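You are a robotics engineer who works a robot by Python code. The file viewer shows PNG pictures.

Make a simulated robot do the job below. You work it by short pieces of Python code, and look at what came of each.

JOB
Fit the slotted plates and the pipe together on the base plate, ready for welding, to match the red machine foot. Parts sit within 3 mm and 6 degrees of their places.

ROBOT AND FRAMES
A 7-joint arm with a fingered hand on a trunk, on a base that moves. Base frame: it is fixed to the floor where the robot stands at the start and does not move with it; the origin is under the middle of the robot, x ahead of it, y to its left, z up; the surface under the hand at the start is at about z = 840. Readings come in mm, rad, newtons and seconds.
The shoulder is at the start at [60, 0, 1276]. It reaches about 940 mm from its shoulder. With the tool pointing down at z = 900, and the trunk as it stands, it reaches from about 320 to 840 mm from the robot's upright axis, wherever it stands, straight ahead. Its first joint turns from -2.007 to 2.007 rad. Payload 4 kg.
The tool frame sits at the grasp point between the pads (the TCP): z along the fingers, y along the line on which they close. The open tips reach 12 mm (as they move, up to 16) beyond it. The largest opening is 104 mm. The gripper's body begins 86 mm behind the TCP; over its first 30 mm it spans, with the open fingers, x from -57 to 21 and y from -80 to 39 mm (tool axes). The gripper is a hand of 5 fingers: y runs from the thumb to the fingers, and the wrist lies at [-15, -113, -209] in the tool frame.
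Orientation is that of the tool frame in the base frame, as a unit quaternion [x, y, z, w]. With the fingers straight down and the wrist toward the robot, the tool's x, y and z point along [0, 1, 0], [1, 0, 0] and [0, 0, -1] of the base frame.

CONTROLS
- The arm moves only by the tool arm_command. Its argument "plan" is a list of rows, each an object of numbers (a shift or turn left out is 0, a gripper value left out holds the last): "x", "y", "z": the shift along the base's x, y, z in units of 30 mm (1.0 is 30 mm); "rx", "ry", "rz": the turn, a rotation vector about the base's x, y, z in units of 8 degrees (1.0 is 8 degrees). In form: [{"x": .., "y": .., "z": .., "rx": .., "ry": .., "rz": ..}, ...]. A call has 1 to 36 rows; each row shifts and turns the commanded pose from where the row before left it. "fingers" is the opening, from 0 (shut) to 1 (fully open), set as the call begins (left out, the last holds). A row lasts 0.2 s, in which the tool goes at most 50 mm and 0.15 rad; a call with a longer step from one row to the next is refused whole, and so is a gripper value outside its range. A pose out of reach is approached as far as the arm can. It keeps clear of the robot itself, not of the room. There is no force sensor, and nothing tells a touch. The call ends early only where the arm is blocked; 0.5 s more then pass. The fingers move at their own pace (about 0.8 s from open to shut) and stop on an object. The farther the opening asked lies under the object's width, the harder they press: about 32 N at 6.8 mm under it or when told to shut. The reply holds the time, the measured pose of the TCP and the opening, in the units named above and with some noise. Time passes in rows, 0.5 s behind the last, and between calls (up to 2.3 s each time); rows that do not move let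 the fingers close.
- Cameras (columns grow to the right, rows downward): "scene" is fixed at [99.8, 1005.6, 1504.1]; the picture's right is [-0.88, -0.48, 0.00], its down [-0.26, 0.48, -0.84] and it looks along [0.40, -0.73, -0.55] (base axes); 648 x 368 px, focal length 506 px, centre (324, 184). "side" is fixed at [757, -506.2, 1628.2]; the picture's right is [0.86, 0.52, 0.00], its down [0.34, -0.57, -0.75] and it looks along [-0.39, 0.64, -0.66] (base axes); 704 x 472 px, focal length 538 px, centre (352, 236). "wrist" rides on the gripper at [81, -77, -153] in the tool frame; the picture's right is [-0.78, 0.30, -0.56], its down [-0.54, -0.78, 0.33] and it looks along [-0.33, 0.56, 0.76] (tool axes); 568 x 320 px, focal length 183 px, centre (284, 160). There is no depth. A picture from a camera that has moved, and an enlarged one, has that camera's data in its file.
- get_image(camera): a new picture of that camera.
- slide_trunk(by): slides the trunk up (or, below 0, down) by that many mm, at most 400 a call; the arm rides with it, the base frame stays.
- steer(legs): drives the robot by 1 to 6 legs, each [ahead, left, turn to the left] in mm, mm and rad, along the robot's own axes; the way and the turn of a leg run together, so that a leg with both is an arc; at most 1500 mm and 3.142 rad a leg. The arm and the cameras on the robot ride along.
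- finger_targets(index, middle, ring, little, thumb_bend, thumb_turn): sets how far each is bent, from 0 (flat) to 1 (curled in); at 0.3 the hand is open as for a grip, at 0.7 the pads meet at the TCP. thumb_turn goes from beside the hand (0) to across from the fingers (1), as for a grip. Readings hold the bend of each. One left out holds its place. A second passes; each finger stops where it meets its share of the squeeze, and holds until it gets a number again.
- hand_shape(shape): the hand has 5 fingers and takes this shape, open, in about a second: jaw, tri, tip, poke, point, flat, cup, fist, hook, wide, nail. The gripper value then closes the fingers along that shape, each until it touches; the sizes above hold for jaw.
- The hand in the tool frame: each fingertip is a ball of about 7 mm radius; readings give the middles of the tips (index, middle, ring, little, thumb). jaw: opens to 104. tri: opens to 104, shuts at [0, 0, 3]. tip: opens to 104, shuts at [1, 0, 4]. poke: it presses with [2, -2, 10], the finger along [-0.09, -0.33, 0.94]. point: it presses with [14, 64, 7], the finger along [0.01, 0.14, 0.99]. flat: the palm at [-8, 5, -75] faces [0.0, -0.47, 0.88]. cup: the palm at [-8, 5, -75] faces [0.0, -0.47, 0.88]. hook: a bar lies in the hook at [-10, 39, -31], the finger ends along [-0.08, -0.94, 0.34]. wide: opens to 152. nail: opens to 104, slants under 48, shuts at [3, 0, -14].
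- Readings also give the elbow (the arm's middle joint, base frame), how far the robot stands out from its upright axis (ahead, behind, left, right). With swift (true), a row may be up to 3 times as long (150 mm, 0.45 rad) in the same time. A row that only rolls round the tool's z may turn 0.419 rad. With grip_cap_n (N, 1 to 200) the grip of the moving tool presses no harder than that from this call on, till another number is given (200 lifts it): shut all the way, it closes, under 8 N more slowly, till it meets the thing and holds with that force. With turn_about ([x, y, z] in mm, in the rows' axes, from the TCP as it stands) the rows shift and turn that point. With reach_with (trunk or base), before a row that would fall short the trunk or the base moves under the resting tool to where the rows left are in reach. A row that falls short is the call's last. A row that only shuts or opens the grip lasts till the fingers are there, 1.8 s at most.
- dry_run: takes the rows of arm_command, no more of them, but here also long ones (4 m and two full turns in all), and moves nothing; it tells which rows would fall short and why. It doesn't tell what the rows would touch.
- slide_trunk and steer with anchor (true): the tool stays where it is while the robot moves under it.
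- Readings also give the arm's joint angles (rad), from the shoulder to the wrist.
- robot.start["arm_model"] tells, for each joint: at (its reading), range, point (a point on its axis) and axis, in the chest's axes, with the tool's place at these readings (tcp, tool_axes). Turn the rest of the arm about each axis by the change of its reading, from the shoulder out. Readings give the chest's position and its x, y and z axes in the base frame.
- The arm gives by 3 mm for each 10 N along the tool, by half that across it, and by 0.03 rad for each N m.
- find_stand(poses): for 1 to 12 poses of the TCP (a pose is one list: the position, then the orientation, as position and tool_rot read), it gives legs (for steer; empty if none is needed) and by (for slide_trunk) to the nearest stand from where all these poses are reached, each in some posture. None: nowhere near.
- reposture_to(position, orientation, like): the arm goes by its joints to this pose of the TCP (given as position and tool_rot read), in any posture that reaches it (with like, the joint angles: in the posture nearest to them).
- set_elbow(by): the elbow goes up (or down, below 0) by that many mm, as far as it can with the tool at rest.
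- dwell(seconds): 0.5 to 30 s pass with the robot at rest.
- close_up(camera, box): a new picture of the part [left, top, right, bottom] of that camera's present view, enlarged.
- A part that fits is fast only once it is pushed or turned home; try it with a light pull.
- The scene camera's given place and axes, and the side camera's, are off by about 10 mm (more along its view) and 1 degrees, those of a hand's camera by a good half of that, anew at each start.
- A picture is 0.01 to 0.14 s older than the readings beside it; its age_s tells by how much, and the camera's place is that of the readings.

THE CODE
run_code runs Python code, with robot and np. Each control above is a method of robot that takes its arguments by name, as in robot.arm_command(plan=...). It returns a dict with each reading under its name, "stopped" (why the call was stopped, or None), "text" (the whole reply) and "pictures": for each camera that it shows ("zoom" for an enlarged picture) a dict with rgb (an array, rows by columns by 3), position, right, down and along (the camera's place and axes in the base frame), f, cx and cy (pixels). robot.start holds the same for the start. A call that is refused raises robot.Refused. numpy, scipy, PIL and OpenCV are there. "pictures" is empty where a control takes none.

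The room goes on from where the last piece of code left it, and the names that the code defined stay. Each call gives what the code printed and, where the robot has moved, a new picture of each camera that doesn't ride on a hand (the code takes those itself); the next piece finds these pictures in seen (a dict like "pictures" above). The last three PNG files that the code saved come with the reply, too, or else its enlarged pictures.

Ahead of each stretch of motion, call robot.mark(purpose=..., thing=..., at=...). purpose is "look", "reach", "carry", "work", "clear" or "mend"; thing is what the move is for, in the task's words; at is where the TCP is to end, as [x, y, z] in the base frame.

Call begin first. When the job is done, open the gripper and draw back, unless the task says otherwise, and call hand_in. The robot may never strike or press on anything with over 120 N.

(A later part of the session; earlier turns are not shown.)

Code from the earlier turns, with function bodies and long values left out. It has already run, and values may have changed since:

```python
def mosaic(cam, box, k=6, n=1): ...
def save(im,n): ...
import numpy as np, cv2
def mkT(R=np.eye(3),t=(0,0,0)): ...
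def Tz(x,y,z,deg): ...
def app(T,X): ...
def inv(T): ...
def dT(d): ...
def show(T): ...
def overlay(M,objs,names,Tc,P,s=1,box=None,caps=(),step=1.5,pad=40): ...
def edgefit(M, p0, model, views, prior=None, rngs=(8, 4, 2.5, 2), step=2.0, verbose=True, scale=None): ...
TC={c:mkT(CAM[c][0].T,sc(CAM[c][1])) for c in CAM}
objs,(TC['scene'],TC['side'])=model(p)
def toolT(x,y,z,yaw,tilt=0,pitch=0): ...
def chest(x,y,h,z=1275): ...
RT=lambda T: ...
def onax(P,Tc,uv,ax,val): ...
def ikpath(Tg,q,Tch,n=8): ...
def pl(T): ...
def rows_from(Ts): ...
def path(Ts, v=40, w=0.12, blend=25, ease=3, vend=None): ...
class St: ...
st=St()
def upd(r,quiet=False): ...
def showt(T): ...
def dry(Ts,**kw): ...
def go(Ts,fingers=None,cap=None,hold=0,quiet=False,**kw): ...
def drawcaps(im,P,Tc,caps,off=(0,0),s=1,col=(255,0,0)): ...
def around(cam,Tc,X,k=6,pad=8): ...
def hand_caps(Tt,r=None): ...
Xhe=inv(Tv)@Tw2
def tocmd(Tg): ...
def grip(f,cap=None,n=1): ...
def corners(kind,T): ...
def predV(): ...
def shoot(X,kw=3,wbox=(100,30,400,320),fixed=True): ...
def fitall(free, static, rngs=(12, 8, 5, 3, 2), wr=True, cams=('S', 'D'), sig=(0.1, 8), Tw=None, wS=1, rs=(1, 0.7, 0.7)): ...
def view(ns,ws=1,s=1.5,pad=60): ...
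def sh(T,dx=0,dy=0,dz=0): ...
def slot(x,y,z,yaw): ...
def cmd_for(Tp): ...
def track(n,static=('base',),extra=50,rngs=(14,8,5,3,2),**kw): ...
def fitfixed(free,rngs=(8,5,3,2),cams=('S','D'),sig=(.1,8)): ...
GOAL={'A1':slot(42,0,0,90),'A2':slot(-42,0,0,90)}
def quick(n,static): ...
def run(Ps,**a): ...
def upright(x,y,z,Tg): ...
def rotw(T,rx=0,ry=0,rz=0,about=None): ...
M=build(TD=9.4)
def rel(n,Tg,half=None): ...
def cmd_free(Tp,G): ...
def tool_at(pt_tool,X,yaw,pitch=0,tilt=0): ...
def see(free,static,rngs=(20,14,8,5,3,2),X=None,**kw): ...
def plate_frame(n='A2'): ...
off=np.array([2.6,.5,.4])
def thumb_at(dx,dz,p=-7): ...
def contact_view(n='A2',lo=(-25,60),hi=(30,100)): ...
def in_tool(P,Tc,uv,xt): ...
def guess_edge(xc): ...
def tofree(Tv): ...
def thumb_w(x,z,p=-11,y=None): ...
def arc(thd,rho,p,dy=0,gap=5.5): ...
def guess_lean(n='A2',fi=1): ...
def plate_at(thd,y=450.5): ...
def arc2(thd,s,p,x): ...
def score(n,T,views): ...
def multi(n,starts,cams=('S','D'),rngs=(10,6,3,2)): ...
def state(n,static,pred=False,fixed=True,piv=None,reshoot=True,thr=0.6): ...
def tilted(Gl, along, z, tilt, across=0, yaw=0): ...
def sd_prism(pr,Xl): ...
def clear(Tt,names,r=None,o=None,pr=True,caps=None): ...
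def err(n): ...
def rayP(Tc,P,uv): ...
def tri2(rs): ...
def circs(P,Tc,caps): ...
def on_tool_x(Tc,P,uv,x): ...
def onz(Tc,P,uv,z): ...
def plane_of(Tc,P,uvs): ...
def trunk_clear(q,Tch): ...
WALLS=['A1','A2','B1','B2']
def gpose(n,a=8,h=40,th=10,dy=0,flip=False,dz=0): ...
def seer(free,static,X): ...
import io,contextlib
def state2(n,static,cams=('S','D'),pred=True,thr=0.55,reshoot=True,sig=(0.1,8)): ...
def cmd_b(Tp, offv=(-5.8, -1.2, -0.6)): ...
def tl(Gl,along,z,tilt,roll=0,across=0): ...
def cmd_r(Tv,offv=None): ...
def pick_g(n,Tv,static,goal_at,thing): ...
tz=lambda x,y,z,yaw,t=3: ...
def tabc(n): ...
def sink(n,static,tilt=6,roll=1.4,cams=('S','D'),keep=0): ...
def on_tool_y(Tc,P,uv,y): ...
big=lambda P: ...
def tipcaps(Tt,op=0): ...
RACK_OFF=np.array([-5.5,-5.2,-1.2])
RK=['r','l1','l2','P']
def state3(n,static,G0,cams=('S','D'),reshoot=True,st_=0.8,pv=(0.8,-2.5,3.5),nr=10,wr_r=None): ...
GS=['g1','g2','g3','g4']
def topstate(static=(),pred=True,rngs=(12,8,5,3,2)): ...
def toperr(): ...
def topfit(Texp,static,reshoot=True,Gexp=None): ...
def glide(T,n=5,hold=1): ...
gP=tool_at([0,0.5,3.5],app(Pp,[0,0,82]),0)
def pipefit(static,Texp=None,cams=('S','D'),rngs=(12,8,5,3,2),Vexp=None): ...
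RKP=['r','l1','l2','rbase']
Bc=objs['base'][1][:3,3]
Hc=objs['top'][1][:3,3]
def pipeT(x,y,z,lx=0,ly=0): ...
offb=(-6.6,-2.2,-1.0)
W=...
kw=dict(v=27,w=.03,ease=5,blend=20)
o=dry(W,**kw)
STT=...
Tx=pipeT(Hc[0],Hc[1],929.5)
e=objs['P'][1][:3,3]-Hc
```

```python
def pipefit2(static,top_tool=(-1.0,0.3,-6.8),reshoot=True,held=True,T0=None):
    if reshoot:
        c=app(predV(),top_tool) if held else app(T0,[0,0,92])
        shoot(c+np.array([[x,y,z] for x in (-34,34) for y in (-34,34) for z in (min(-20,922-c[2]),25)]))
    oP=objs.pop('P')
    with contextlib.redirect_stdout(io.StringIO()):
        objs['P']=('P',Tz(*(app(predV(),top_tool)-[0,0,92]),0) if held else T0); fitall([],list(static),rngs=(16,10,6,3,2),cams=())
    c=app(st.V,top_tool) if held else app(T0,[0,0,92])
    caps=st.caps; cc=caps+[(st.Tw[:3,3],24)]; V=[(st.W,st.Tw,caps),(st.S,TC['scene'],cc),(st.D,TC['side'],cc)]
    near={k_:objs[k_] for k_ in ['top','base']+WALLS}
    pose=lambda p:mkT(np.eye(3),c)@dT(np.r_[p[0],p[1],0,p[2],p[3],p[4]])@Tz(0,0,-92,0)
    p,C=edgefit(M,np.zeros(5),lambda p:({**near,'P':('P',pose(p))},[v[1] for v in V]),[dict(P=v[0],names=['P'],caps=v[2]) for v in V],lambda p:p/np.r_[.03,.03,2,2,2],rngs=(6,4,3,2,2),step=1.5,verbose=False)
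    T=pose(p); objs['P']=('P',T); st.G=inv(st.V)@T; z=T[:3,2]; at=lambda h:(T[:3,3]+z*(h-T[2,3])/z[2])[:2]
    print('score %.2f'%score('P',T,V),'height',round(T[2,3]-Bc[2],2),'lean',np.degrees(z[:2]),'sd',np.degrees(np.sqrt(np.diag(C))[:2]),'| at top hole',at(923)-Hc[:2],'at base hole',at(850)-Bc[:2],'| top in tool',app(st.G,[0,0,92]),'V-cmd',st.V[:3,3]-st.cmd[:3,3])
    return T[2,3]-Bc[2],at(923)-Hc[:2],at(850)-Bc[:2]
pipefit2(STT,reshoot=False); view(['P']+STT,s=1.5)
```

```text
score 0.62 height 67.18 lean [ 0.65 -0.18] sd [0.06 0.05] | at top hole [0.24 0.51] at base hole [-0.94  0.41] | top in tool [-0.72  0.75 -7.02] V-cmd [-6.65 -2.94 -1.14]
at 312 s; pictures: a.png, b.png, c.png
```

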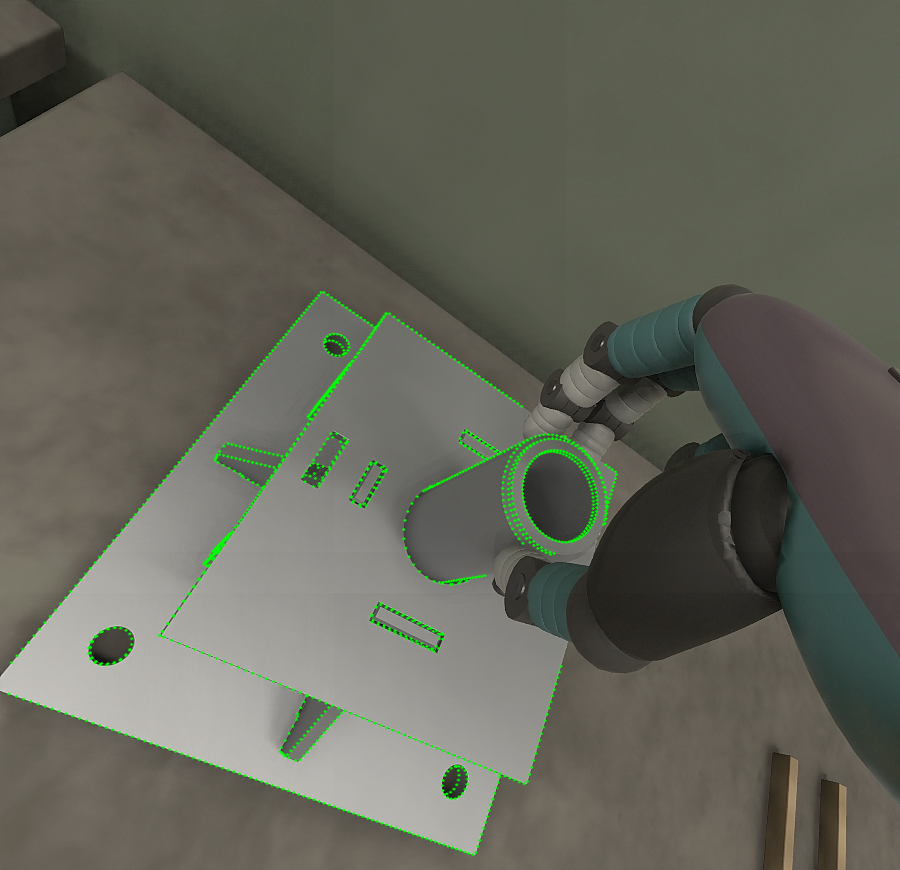

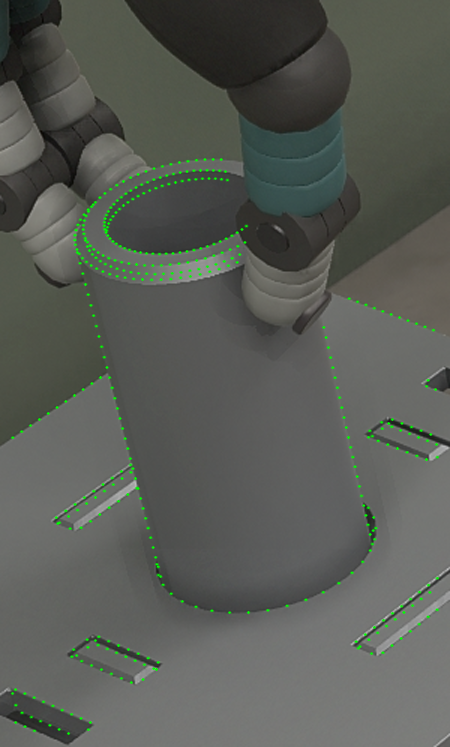

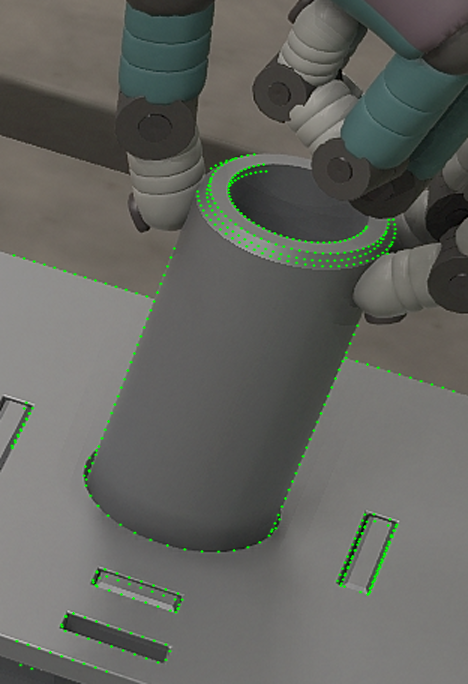

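```python
Mc=(Hc+Bc)/2
def pT(h,lx=0,ly=0,dx=0,dy=0):
    T=pipeT(0,0,0,lx,ly); T[:3,3]=np.array([Mc[0]+dx,Mc[1]+dy,Bc[2]+h+46])-T[:3,2]*46; return T
go([cmd_for(pT(55,0.25,-0.05)),cmd_for(pT(13.5,0.25,-0.05))],v=9,w=.02,ease=2,blend=2)
h,et,eb=pipefit2(STT,top_tool=app(st.G,[0,0,92]))
if h<15 and np.hypot(*eb)<1.3:
    go([sh(st.cmd,dx=-0.4*eb[0],dy=-0.4*eb[1],dz=-2),sh(st.cmd,dx=-0.4*eb[0],dy=-0.4*eb[1],dz=4.2-h)],v=3,ease=1,blend=.5)
    h,et,eb=pipefit2(STT,top_tool=app(st.G,[0,0,92]))
print(app(st.V,np.array(st.r['fingertips']))[[0,1,4],2]-Hc[2])
view(['P']+STT,s=1.5)
```

```text
t=313.9 stopped: None | TCP p=[729.50 511.60 948.50] rx=-0.65 ry=-0.32 rz=0.33 | grip 33.8 bend [0.57, 0.57, 1.0, 1.0, 0.56, 1.0]
   tips [[9.4, 23.8, 4.1], [-9.2, 24.4, 3.5], [-24.9, -4.1, -66.2], [-37.4, -5.4, -69.7], [0.1, -25.2, 2.9]] 
   q [-0.276, 1.063, 0.407, 1.621, 1.269, -0.604, -1.059] trunk [-856.0, 134.0] base [162.8, 241.3, -0.003]
   8 rows; measured-commanded [-4.61 -2.66 -1.01] [-0.05  0.17  0.11]
score 0.54 height 13.09 lean [ 0.21 -0.22] sd [0.12 0.1 ] | at top hole [-0.13 -0.02] at base hole [-0.76 -0.05] | top in tool [-0.87  0.68 -6.91] V-cmd [-6.97 -3.06 -1.45]
t=314.9 stopped: None | TCP p=[730.30 511.60 940.70] rx=-0.65 ry=-0.48 rz=0.33 | grip 33.8 bend [0.57, 0.57, 1.0, 1.0, 0.56, 1.0]
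   tips [[9.4, 23.8, 4.1], [-9.2, 24.4, 3.5], [-24.9, -4.1, -66.2], [-37.4, -5.4, -69.7], [0.1, -25.2, 2.9]] 
   q [-0.279, 1.084, 0.401, 1.613, 1.246, -0.604, -1.038] trunk [-856.0, 134.0] base [162.8, 241.3, -0.003]
   4 rows; measured-commanded [-4.11 -2.69  0.08] [-0.05  0.01  0.11]
score 0.56 height 4.86 lean [ 0.29 -0.24] sd [0.12 0.11] | at top hole [0.36 0.05] at base hole [-0.37  0.03] | top in tool [-0.91  0.67 -7.01] V-cmd [-6.77 -2.94 -0.88]
[ 9.61 10.37 10.5 ]
at 315 s; pictures: scene, side, a.png, b.png, c.png
```

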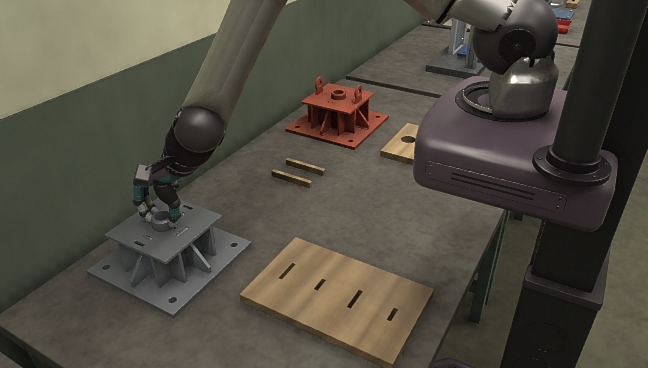

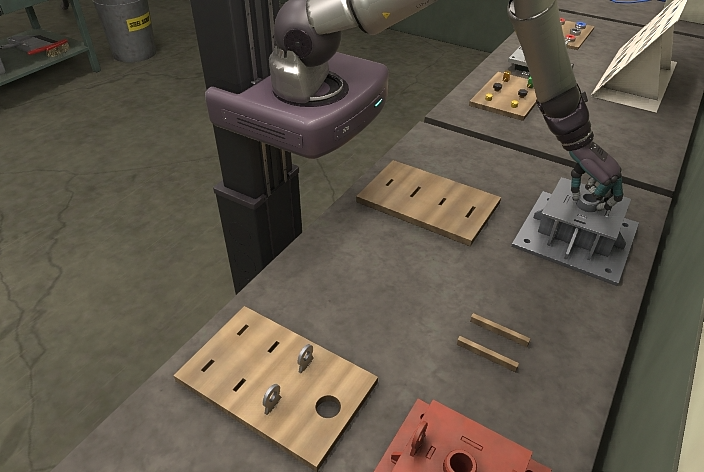

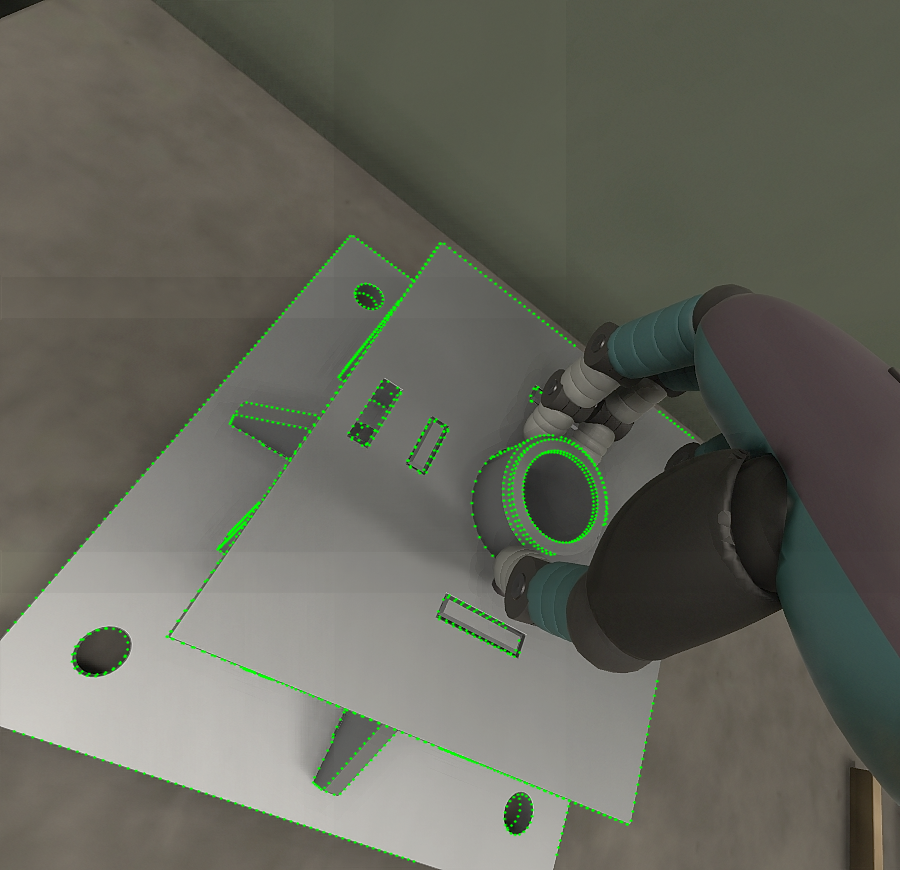

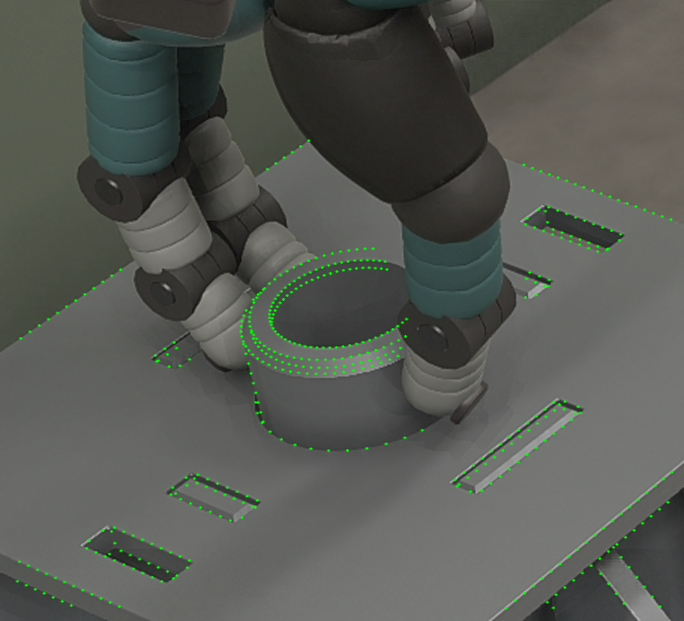

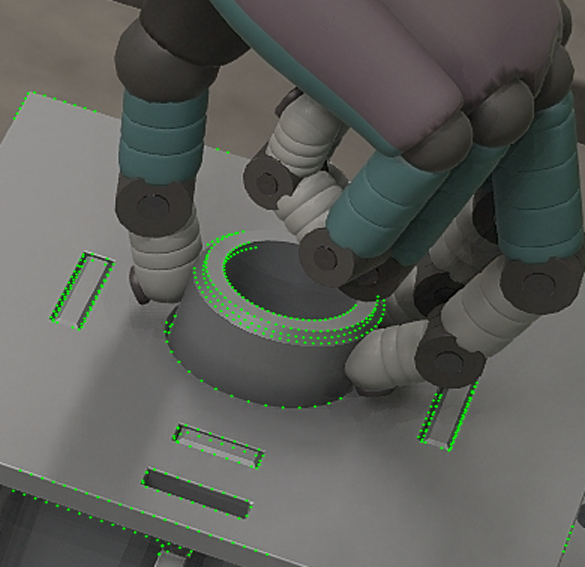

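```python
glide(sh(st.cmd,dz=-2.2),2,0)
robot.mark(purpose='clear',thing='pipe',at=[732,510,980])
grip(0.5)
go([sh(st.cmd,dz=42)],v=22,ease=2)
h,et,eb=pipefit2(STT,held=False,T0=Tz(Mc[0],Mc[1],Bc[2]+0.3,0))
view(['P']+STT,s=1.5)
P=mosaic('side',[290,335,325,380],6); Q=mosaic('side',[255,375,290,420],6)
save(cv2.resize(np.hstack([overlay(M,objs,['l1'],TC['side'],P,s=1,box=[0,0,210,270]),overlay(M,objs,['l2'],TC['side'],Q,s=1,box=[0,0,210,270])]),None,fx=2.5,fy=2.5,interpolation=cv2.INTER_CUBIC),'a.png')
print([ (p.w0,p.w1,[np.round(q.mean(0),1) for q in p.polys],[np.round(np.ptp(q,axis=0),1) for q in p.polys]) for p in M['L']])
print([(np.round(q.mean(0),1),np.round(np.ptp(q,axis=0),1)) for q in M['top'][0].polys])
```

```text
t=315.6 stopped: None | TCP p=[730.20 512.40 938.70] rx=-0.57 ry=-0.40 rz=0.49 | grip 33.8 bend [0.57, 0.57, 1.0, 1.0, 0.56, 1.0]
   tips [[9.4, 23.8, 4.1], [-9.1, 24.8, 3.9], [-24.9, -4.1, -66.2], [-37.4, -5.4, -69.7], [0.1, -25.2, 2.9]] 
   q [-0.281, 1.089, 0.401, 1.609, 1.241, -0.604, -1.035] trunk [-856.0, 134.0] base [162.8, 241.3, -0.003]
   2 rows; measured-commanded [-4.21 -1.89  0.28]
t=317.2 stopped: None | TCP p=[730.20 512.00 938.90] rx=-0.57 ry=-0.40 rz=0.49 | grip 53.6 bend [0.5, 0.5, 0.95, 0.97, 0.51, 1.0]
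   tips [[9.0, 33.1, 4.1], [-9.2, 33.6, 3.8], [-25.5, -7.1, -55.0], [-36.7, -8.1, -62.5], [0.0, -35.1, 3.0]] 
   q [-0.281, 1.089, 0.401, 1.607, 1.246, -0.602, -1.04] trunk [-856.0, 134.0] base [162.8, 241.3, -0.003]
t=318.6 stopped: None | TCP p=[729.80 511.80 980.00] rx=-0.57 ry=-0.40 rz=0.33 | grip 52.6 bend [0.5, 0.5, 0.95, 0.96, 0.49, 1.0]
   tips [[9.0, 33.1, 4.1], [-9.2, 33.6, 3.8], [-25.5, -7.1, -55.0], [-37.0, -7.6, -62.0], [0.4, -34.3, 2.6]] 
   q [-0.253, 0.991, 0.442, 1.646, 1.356, -0.613, -1.15] trunk [-856.0, 134.0] base [162.8, 241.3, -0.003]
   4 rows; measured-commanded [-4.61 -2.49 -0.42] [0.03 0.09 0.11]
score 0.58 height -0.53 lean [ 0.16 -0.04] sd [0.1  0.11] | at top hole [ 0.4  -0.23] at base hole [-0.15 -0.5 ] | top in tool [-1.    0.31 37.19] V-cmd [-6.82 -2.66 -1.87]
[(-3, 3, [array([ 0. , 25.5]), array([-0. , 28.3])], [array([37. , 50.5]), array([19., 19.])])]
[(array([0., 0.]), array([150., 150.])), (array([-0.,  0.]), array([44., 44.])), (array([-42.,   0.]), array([ 7.2, 31.2])), (array([  0., -42.]), array([19.2,  7.2])), (array([  0., -62.]), array([23.2,  7.2])), (array([42.,  0.]), array([ 7.2, 31.2])), (array([ 0., 42.]), array([19.2,  7.2])), (array([ 0., 62.]), array([23.2,  7.2]))]
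at 319 s; pictures: scene, side, b.png, c.png, a.png
```

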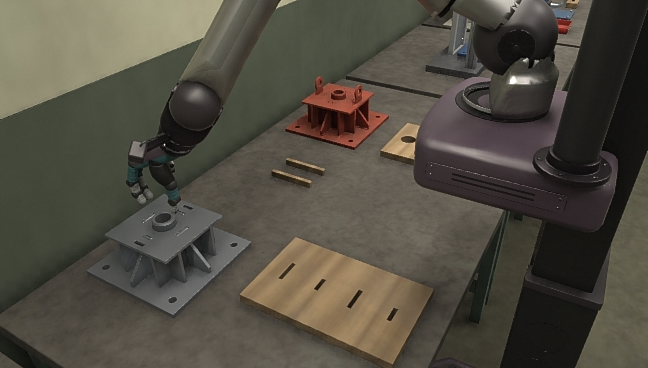

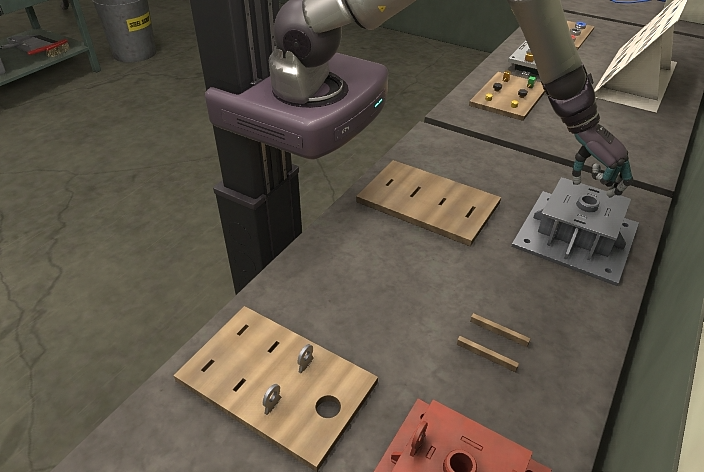

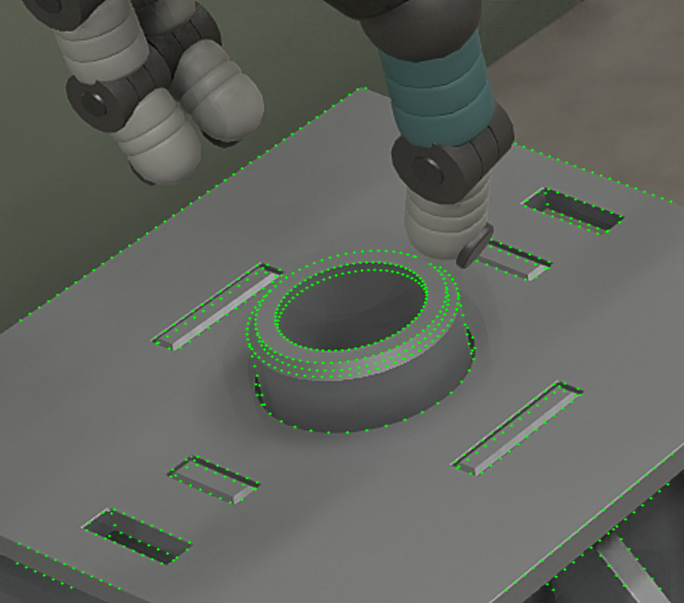

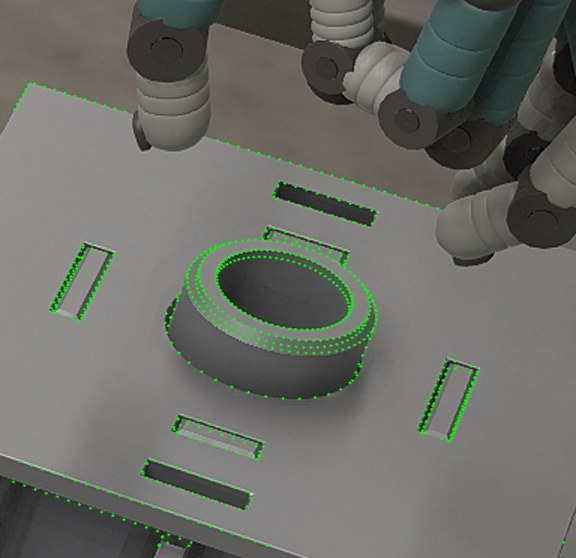

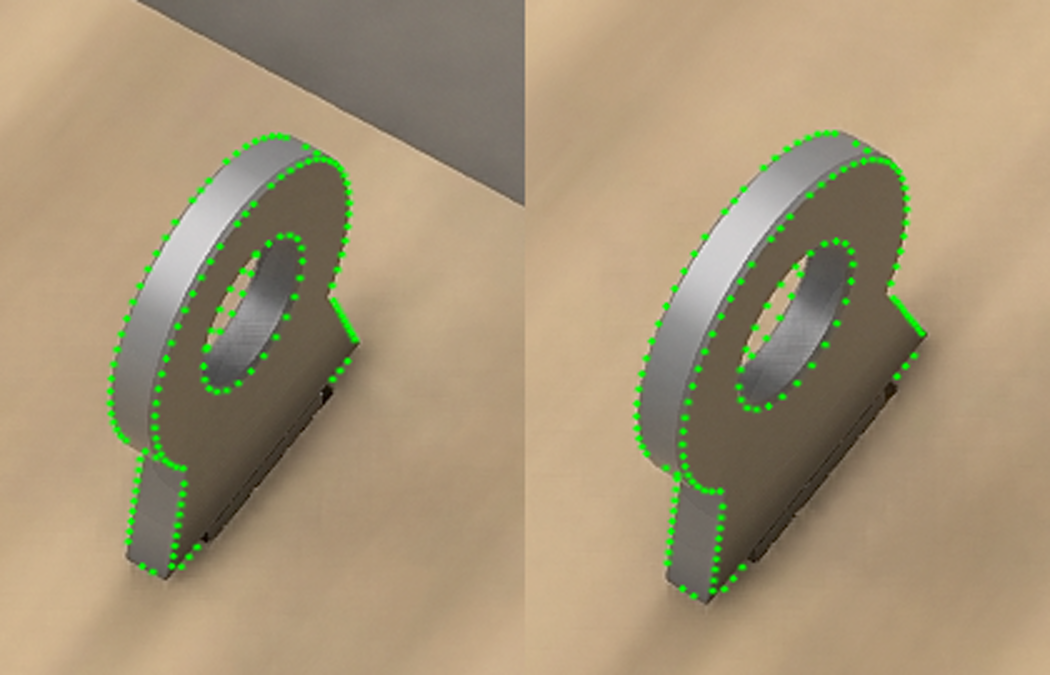

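```python
import inspect
print(M['L']); 
for n in objs: print(n,objs[n][0],show(objs[n][1]))
print(showt(st.V),showt(st.cmd),st.r['fingertips'],st.r['grip_width'])
print(M[objs['top'][0]])
print(M[objs['r'][0]])
```

```text
[<Prism object at 0x7fd2eb4782d0>]
base base p=[728.14 510.86 849.90] rx=0.00 ry=0.00 rz=-0.62
top top p=[727.79 510.54 926.14] rx=0.01 ry=-0.06 rz=-0.36
R R p=[397.57 447.83 857.90] rx=0.00 ry=0.00 rz=-0.89
r r p=[388.07 -133.21 857.90] rx=0.00 ry=0.00 rz=-0.92
rbase rbase p=[715.68 -154.53 849.90] rx=0.00 ry=0.00 rz=-0.93
B1 B p=[727.92 468.78 850.21] rx=-0.09 ry=0.01 rz=179.32
A1 A p=[770.40 510.50 850.16] rx=-0.15 ry=0.01 rz=89.56
B2 B p=[728.41 552.69 850.16] rx=0.01 ry=0.02 rz=179.69
A2 A p=[686.14 510.94 850.18] rx=-0.12 ry=0.02 rz=89.30
g1 G p=[729.02 582.98 850.01] rx=0.50 ry=-0.45 rz=-90.27
g2 G p=[800.88 509.56 850.87] rx=0.11 ry=1.55 rz=177.96
g3 G p=[655.93 511.35 850.05] rx=-0.16 ry=0.10 rz=-1.38
g4 G p=[727.00 438.02 850.46] rx=0.74 ry=1.15 rz=91.30
l1 L p=[418.83 -88.61 857.90] rx=0.00 ry=0.00 rz=89.26
l2 L p=[417.36 -178.82 857.90] rx=0.00 ry=0.00 rz=89.16
P P p=[727.99 510.36 849.37] rx=0.04 ry=0.16 rz=0.00
p=[727.60 511.62 978.54] rx=-0.51 ry=-0.51 rz=0.29 p=[734.41 514.29 980.42] rx=-0.60 ry=-0.49 rz=0.22 [[9.0, 33.1, 4.1], [-9.2, 33.6, 3.8], [-25.5, -7.1, -55.0], [-37.0, -7.6, -62.0], [0.4, -34.3, 2.6]] 52.6
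[<Prism object at 0x7fd2eb7cdd30>]
[<Prism object at 0x7fd2eb478550>]
at 319 s; pictures: none, as the robot has not moved
```

```python
p=M['L'][0]; print({k:(v if not hasattr(v,'shape') else np.round(v,1).tolist()) for k,v in vars(p).items() if k in ('outer','holes','poly','T','t','th','loops','z0','z1')}); print(vars(p).keys())
X=np.vstack([corners(*objs['l1']),corners(*objs['l2'])])
D=around('side',TC['side'],X)
save(D['rgb'],'a.png')
Xr=np.array([[715.7+dx,-154.5+dy,z] for dx in (-90,90) for dy in (-90,90) for z in (850,985)])
D2=around('side',TC['side'],Xr); save(D2['rgb'],'b.png')
S2=around('scene',TC['scene'],Xr); save(S2['rgb'],'c.png')
```

```text
{}
dict_keys(['polys', 'w0', 'w1', 'A', 'E0', 'E1'])
at 319 s; pictures: a.png, b.png, c.png
```

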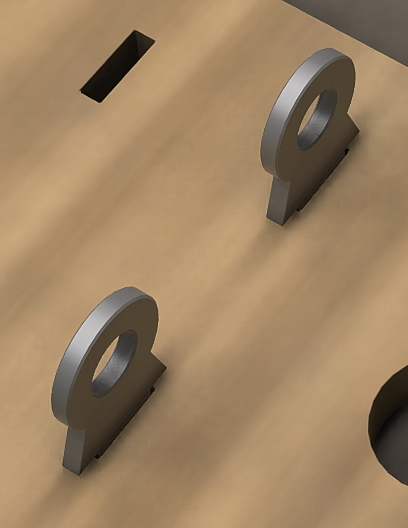

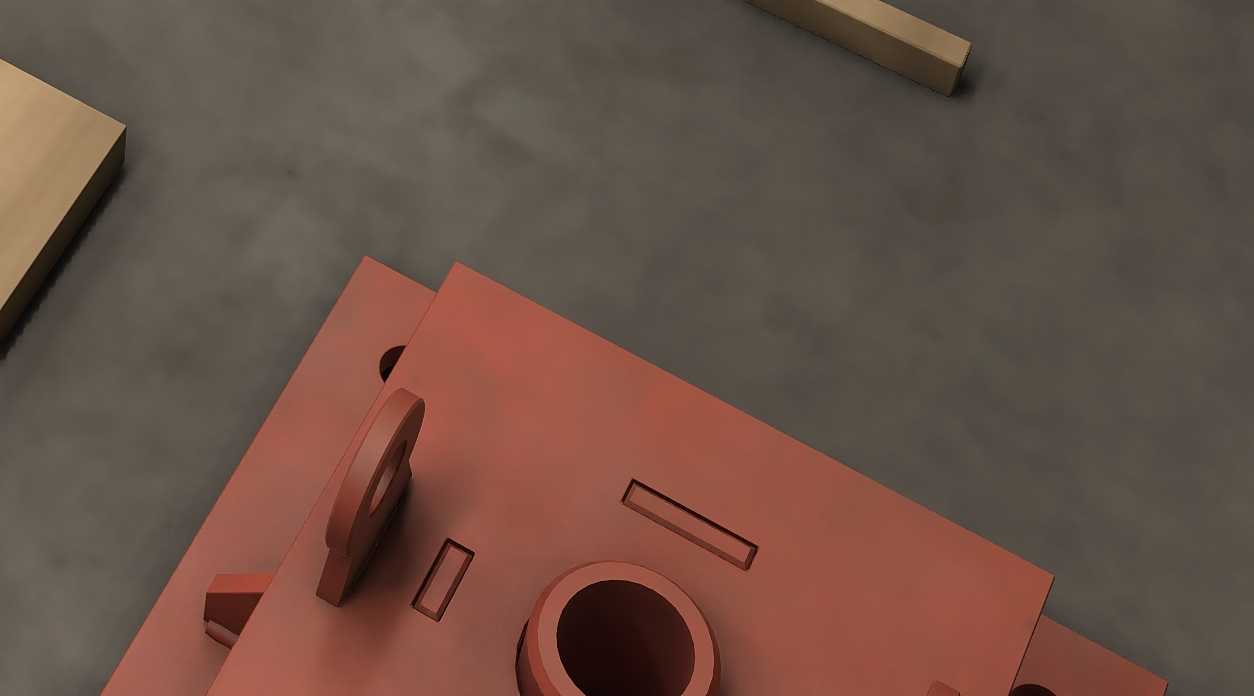

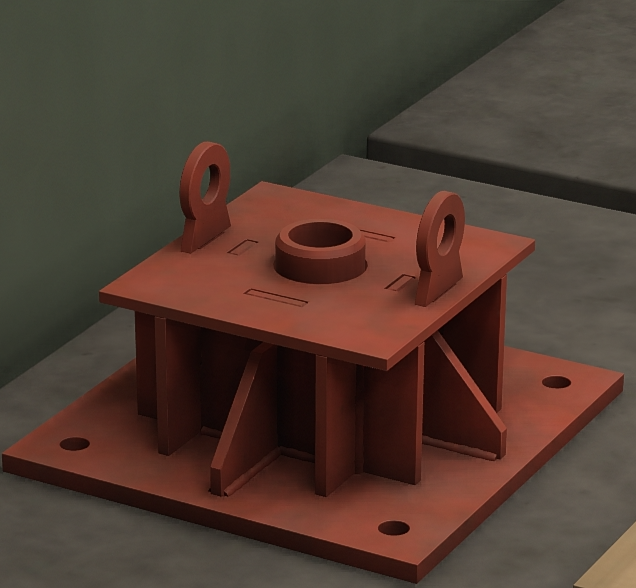

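```python
Xa=np.array([[727.8+dx,510.5+dy,z] for dx in (-85,85) for dy in (-85,85) for z in (900,950)])
D2=around('side',TC['side'],Xa); S2=around('scene',TC['scene'],Xa)
caps=hand_caps(st.V)
save(overlay(M,objs,['top'],TC['side'],D2,s=1.5,caps=caps,box=[0,0,D2['rgb'].shape[1],D2['rgb'].shape[0]],step=2.5),'a.png')
save(overlay(M,objs,['top'],TC['scene'],S2,s=1.5,caps=caps,box=[0,0,S2['rgb'].shape[1],S2['rgb'].shape[0]],step=2.5),'b.png')
print([np.round(q,1).tolist() for q in M['L'][0].polys][:1], M['L'][0].w0,M['L'][0].w1)
print([np.round(q,1).tolist() for q in M['top'][0].polys if len(q)<10])
print(RACK_OFF, off, RK)
```

```text
[[[11.0, -4.0], [11.0, 0.0], [18.5, 0.0], [13.8, 15.9], [16.1, 19.0], [17.7, 22.6], [18.5, 26.4], [18.5, 30.2], [17.7, 34.0], [16.1, 37.6], [13.8, 40.7], [10.9, 43.3], [7.6, 45.3], [3.9, 46.5], [-3.9, 46.5], [-7.6, 45.3], [-10.9, 43.3], [-13.8, 40.7], [-16.1, 37.6], [-17.7, 34.0], [-18.5, 30.2], [-18.5, 26.4], [-17.7, 22.6], [-16.1, 19.0], [-13.8, 15.9], [-18.5, 0.0], [-11.0, 0.0], [-11.0, -4.0]]] -3 3
[[[-75.0, -75.0], [75.0, -75.0], [75.0, 75.0], [-75.0, 75.0]], [[-45.6, -15.6], [-38.4, -15.6], [-38.4, 15.6], [-45.6, 15.6]], [[-9.6, -45.6], [9.6, -45.6], [9.6, -38.4], [-9.6, -38.4]], [[-11.6, -65.6], [11.6, -65.6], [11.6, -58.4], [-11.6, -58.4]], [[38.4, -15.6], [45.6, -15.6], [45.6, 15.6], [38.4, 15.6]], [[-9.6, 38.4], [9.6, 38.4], [9.6, 45.6], [-9.6, 45.6]], [[-11.6, 58.4], [11.6, 58.4], [11.6, 65.6], [-11.6, 65.6]]]
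[-5.5 -5.2 -1.2] [2.6 0.5 0.4] ['r', 'l1', 'l2', 'P']
at 319 s; pictures: a.png, b.png
```

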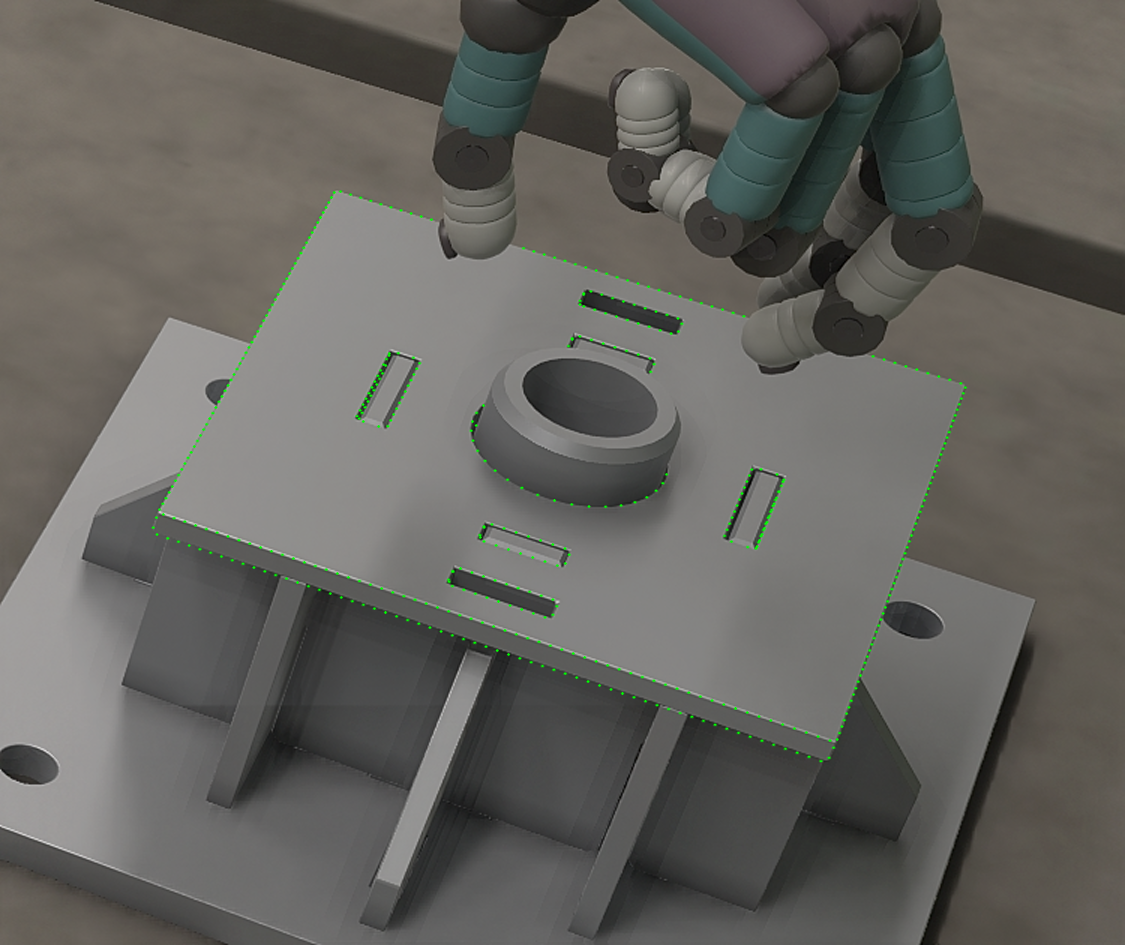

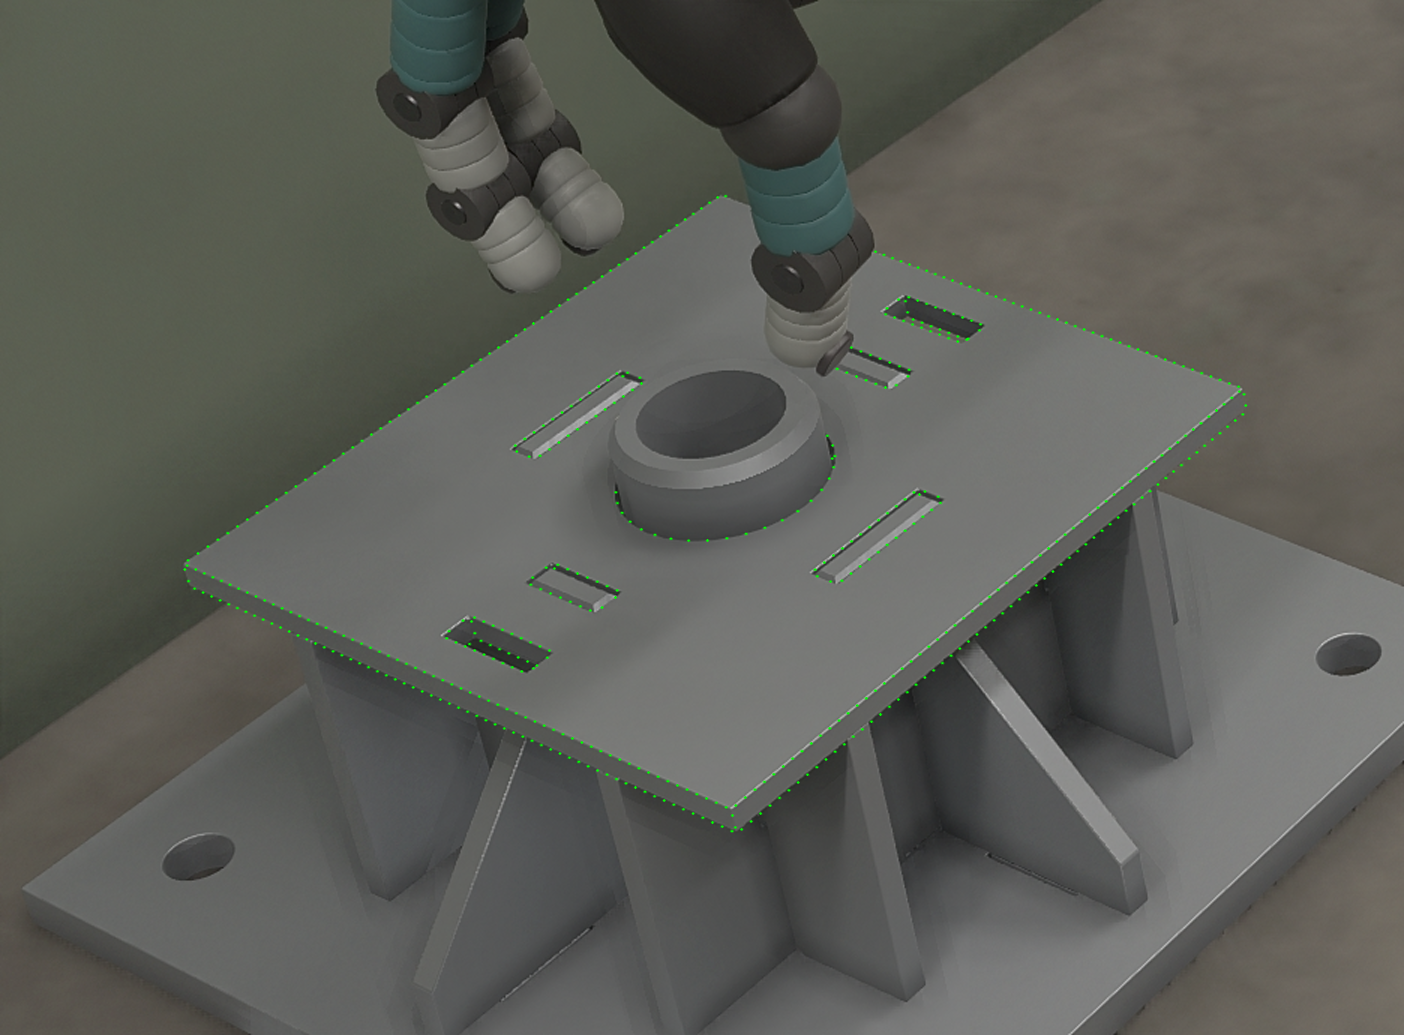

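```python
last=None
for r in st.log:
    if r['grip_width']<24:
        tp=np.array(r['fingertips']); key=(round(r['grip_width']/4),round(tp[1,2]/10),round(tp[2,2]/10))
        if key!=last: print('t=%.0f w=%.1f'%(r['t'],r['grip_width']),tp[[0,1,2,4]].tolist())
        last=key
    else: last=None
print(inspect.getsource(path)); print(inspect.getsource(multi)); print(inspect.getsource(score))
```

```text
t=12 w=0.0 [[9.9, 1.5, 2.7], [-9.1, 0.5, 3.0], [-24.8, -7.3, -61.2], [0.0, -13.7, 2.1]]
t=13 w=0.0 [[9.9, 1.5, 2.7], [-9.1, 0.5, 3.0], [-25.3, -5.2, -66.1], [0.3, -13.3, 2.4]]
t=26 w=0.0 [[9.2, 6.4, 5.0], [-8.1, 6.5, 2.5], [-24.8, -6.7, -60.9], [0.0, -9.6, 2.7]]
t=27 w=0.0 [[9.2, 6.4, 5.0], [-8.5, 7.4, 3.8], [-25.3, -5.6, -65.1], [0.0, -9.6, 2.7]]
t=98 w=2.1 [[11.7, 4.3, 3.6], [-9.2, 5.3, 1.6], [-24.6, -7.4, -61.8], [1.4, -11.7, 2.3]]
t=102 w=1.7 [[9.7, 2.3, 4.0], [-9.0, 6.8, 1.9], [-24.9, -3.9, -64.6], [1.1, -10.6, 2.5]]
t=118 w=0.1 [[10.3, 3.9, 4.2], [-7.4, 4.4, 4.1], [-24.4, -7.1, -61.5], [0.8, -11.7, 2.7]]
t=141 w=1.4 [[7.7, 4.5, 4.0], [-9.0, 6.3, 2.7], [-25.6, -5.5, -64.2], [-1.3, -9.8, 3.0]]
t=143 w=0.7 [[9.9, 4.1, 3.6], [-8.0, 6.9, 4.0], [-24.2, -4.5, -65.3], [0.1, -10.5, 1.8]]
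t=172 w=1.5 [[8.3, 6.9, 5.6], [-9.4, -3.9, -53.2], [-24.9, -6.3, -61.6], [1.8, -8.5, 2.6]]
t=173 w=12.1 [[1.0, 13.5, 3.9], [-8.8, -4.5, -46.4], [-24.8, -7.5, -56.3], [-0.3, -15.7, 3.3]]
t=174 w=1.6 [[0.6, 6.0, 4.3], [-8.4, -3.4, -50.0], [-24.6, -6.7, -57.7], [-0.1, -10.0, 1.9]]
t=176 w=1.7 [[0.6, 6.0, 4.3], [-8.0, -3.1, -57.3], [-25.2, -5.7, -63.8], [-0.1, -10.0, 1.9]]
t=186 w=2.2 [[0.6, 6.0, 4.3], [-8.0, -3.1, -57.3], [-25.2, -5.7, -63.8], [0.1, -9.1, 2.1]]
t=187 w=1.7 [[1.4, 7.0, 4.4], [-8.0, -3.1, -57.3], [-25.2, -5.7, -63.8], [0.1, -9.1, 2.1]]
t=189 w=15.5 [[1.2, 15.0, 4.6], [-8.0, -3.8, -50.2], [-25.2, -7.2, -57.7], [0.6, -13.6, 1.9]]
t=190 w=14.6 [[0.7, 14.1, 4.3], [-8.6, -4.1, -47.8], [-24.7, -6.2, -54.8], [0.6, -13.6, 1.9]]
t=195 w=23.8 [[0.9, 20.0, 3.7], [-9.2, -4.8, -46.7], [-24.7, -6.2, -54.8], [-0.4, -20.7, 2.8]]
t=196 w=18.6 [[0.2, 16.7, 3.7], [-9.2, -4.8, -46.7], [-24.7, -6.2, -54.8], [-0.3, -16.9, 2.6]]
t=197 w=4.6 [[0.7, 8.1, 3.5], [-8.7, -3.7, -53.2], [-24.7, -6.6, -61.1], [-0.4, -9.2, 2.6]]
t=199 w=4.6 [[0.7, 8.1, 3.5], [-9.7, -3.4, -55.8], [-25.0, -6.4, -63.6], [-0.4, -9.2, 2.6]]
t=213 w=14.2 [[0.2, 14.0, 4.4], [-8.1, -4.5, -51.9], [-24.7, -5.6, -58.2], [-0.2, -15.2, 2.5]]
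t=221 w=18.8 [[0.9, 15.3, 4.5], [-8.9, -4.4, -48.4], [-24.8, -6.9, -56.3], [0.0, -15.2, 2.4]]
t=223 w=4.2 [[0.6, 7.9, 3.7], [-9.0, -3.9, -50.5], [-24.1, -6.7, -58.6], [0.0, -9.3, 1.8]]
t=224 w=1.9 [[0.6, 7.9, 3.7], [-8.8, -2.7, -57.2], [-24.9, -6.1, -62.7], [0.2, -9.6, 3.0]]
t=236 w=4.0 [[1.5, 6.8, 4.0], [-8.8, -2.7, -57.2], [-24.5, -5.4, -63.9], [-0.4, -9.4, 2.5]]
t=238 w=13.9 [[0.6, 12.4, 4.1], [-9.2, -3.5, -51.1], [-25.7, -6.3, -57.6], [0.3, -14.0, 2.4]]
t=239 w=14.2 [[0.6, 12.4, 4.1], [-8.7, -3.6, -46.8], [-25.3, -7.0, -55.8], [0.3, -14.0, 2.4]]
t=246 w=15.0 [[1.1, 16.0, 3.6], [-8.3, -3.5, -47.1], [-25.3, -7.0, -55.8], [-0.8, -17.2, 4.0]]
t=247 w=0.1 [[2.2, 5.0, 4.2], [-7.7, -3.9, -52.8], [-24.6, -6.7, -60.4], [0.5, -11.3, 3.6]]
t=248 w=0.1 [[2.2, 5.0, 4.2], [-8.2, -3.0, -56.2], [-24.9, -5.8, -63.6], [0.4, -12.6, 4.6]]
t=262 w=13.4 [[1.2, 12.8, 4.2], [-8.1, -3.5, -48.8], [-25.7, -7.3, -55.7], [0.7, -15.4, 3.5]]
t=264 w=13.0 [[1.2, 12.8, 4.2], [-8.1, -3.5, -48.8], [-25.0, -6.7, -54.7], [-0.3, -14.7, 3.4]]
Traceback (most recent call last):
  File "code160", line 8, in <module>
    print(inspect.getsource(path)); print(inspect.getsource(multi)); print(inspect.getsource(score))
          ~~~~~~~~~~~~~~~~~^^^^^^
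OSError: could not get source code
at 319 s; pictures: none, as the robot has not moved
```

```python
GOAL['l1']=objs['top'][1]@Tz(0,62,0,180); GOAL['l2']=objs['top'][1]@Tz(0,-62,0,180)
def lpose(n,dz=0):
    T=objs[n][1]; yaw=np.degrees(np.arctan2(T[1,0],T[0,0]))-90
    return tool_at([0.2,-1,4.0],app(T,[0,0,40+dz]),yaw)
Tg=lpose('l1'); G0=inv(Tg)@objs['l1'][1]; print(showt(Tg),show(G0)); print('place tool',showt(GOAL['l1']@inv(G0)),showt(GOAL['l2']@inv(G0)))
H=cmd_r(lpose('l1',20),(-6,-5.3,-1)); mid=sh(H,dx=25,dy=50,dz=28)
W=[mid,H]
dry(W,v=40,w=.1,ease=3,blend=30)
Wall=W+[cmd_r(Tg,(-6,-5.3,-1)),sh(H,dz=30),tocmd(sh(GOAL['l1']@inv(G0),dz=30)),tocmd(GOAL['l1']@inv(G0))]
print(robot.dry_run(plan=rows_from([st.cmd]+Wall))['text'])
```

```text
p=[419.83 -88.82 901.90] rx=0.00 ry=0.00 rz=-0.74 p=[0.20 -1.00 44.00] rx=180.00 ry=0.00 rz=0.00
place tool p=[728.34 573.53 970.15] rx=-0.06 ry=-0.01 rz=89.64 p=[727.56 449.53 970.13] rx=-0.06 ry=-0.01 rz=89.64
20 rows: every row is in reach
fingertips at the last pose, as now bent (base frame): [[455.0, -78.0, 919.0], [455.0, -96.0, 919.0], [415.0, -111.0, 978.0], [414.0, -123.0, 985.0], [388.0, -86.0, 920.0]]
every row is in reach
fingertips at the last pose, as now bent (base frame): [[722.0, 607.0, 967.0], [740.0, 607.0, 967.0], [756.0, 567.0, 1026.0], [768.0, 566.0, 1033.0], [730.0, 540.0, 968.0]]
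at 319 s; pictures: scene, side
```

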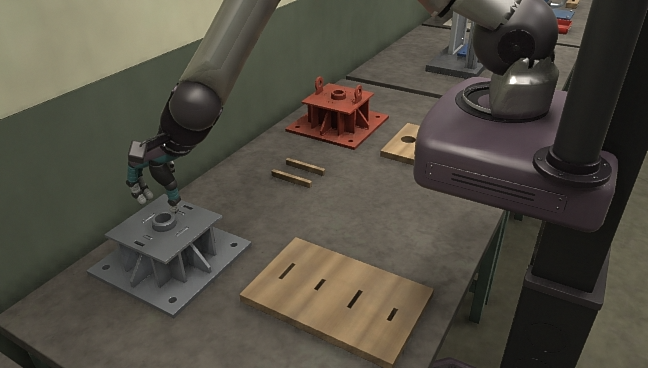

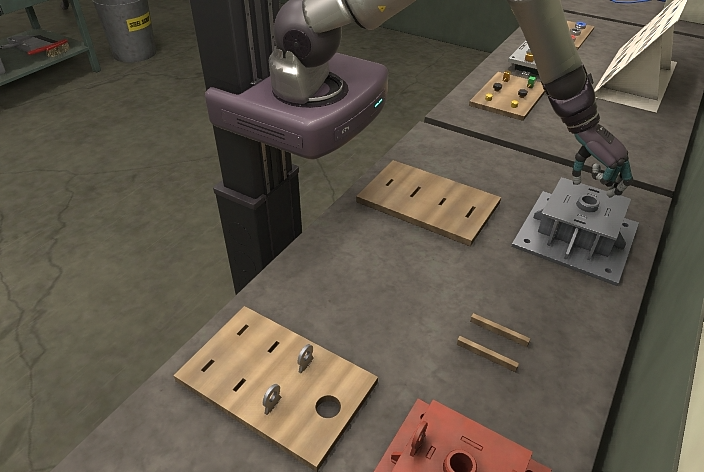

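```python
robot.mark(purpose='reach',thing='first lug',at=[float(v) for v in cmd_r(Tg,(-6,-5.3,-1))[:3,3]])
go(W,v=40,w=.1,ease=3,blend=30,fingers=0.26)
seer([],['r','l1','l2'],corners(*objs['l1']))
print('V - wanted',st.V[:3,3]-lpose('l1',20)[:3,3])
view(['r','l1','l2'],s=2)
```

```text
t=324.1 stopped: None | TCP p=[422.20 -84.10 922.50] rx=0.33 ry=-0.16 rz=-0.89 | grip 26.6 bend [0.6, 0.6, 0.95, 0.96, 0.6, 1.0]
   tips [[8.6, 19.6, 4.0], [-9.3, 19.7, 4.2], [-25.5, -7.1, -55.0], [-35.6, -7.2, -61.5], [0.2, -21.1, 2.9]] 
   q [1.958, 1.183, 0.723, 1.995, -0.138, 0.108, -1.473] trunk [-856.0, 134.0] base [162.8, 241.3, -0.003]
   20 rows; measured-commanded [-3.63 -0.58 -0.4 ] [ 0.41 -0.19 -0.08]
0:r n427 0.10 | 0:l1 n98 0.33
tool V p=[421.36 -88.05 921.63] rx=0.19 ry=0.00 rz=-0.94  reading-V [0.84 3.95 0.87] [ 0.13 -0.16  0.05] sd [0.39 0.23 0.21]
V - wanted [ 1.53  0.77 -0.27]
at 324 s; pictures: scene, side, a.png, b.png, c.png
```

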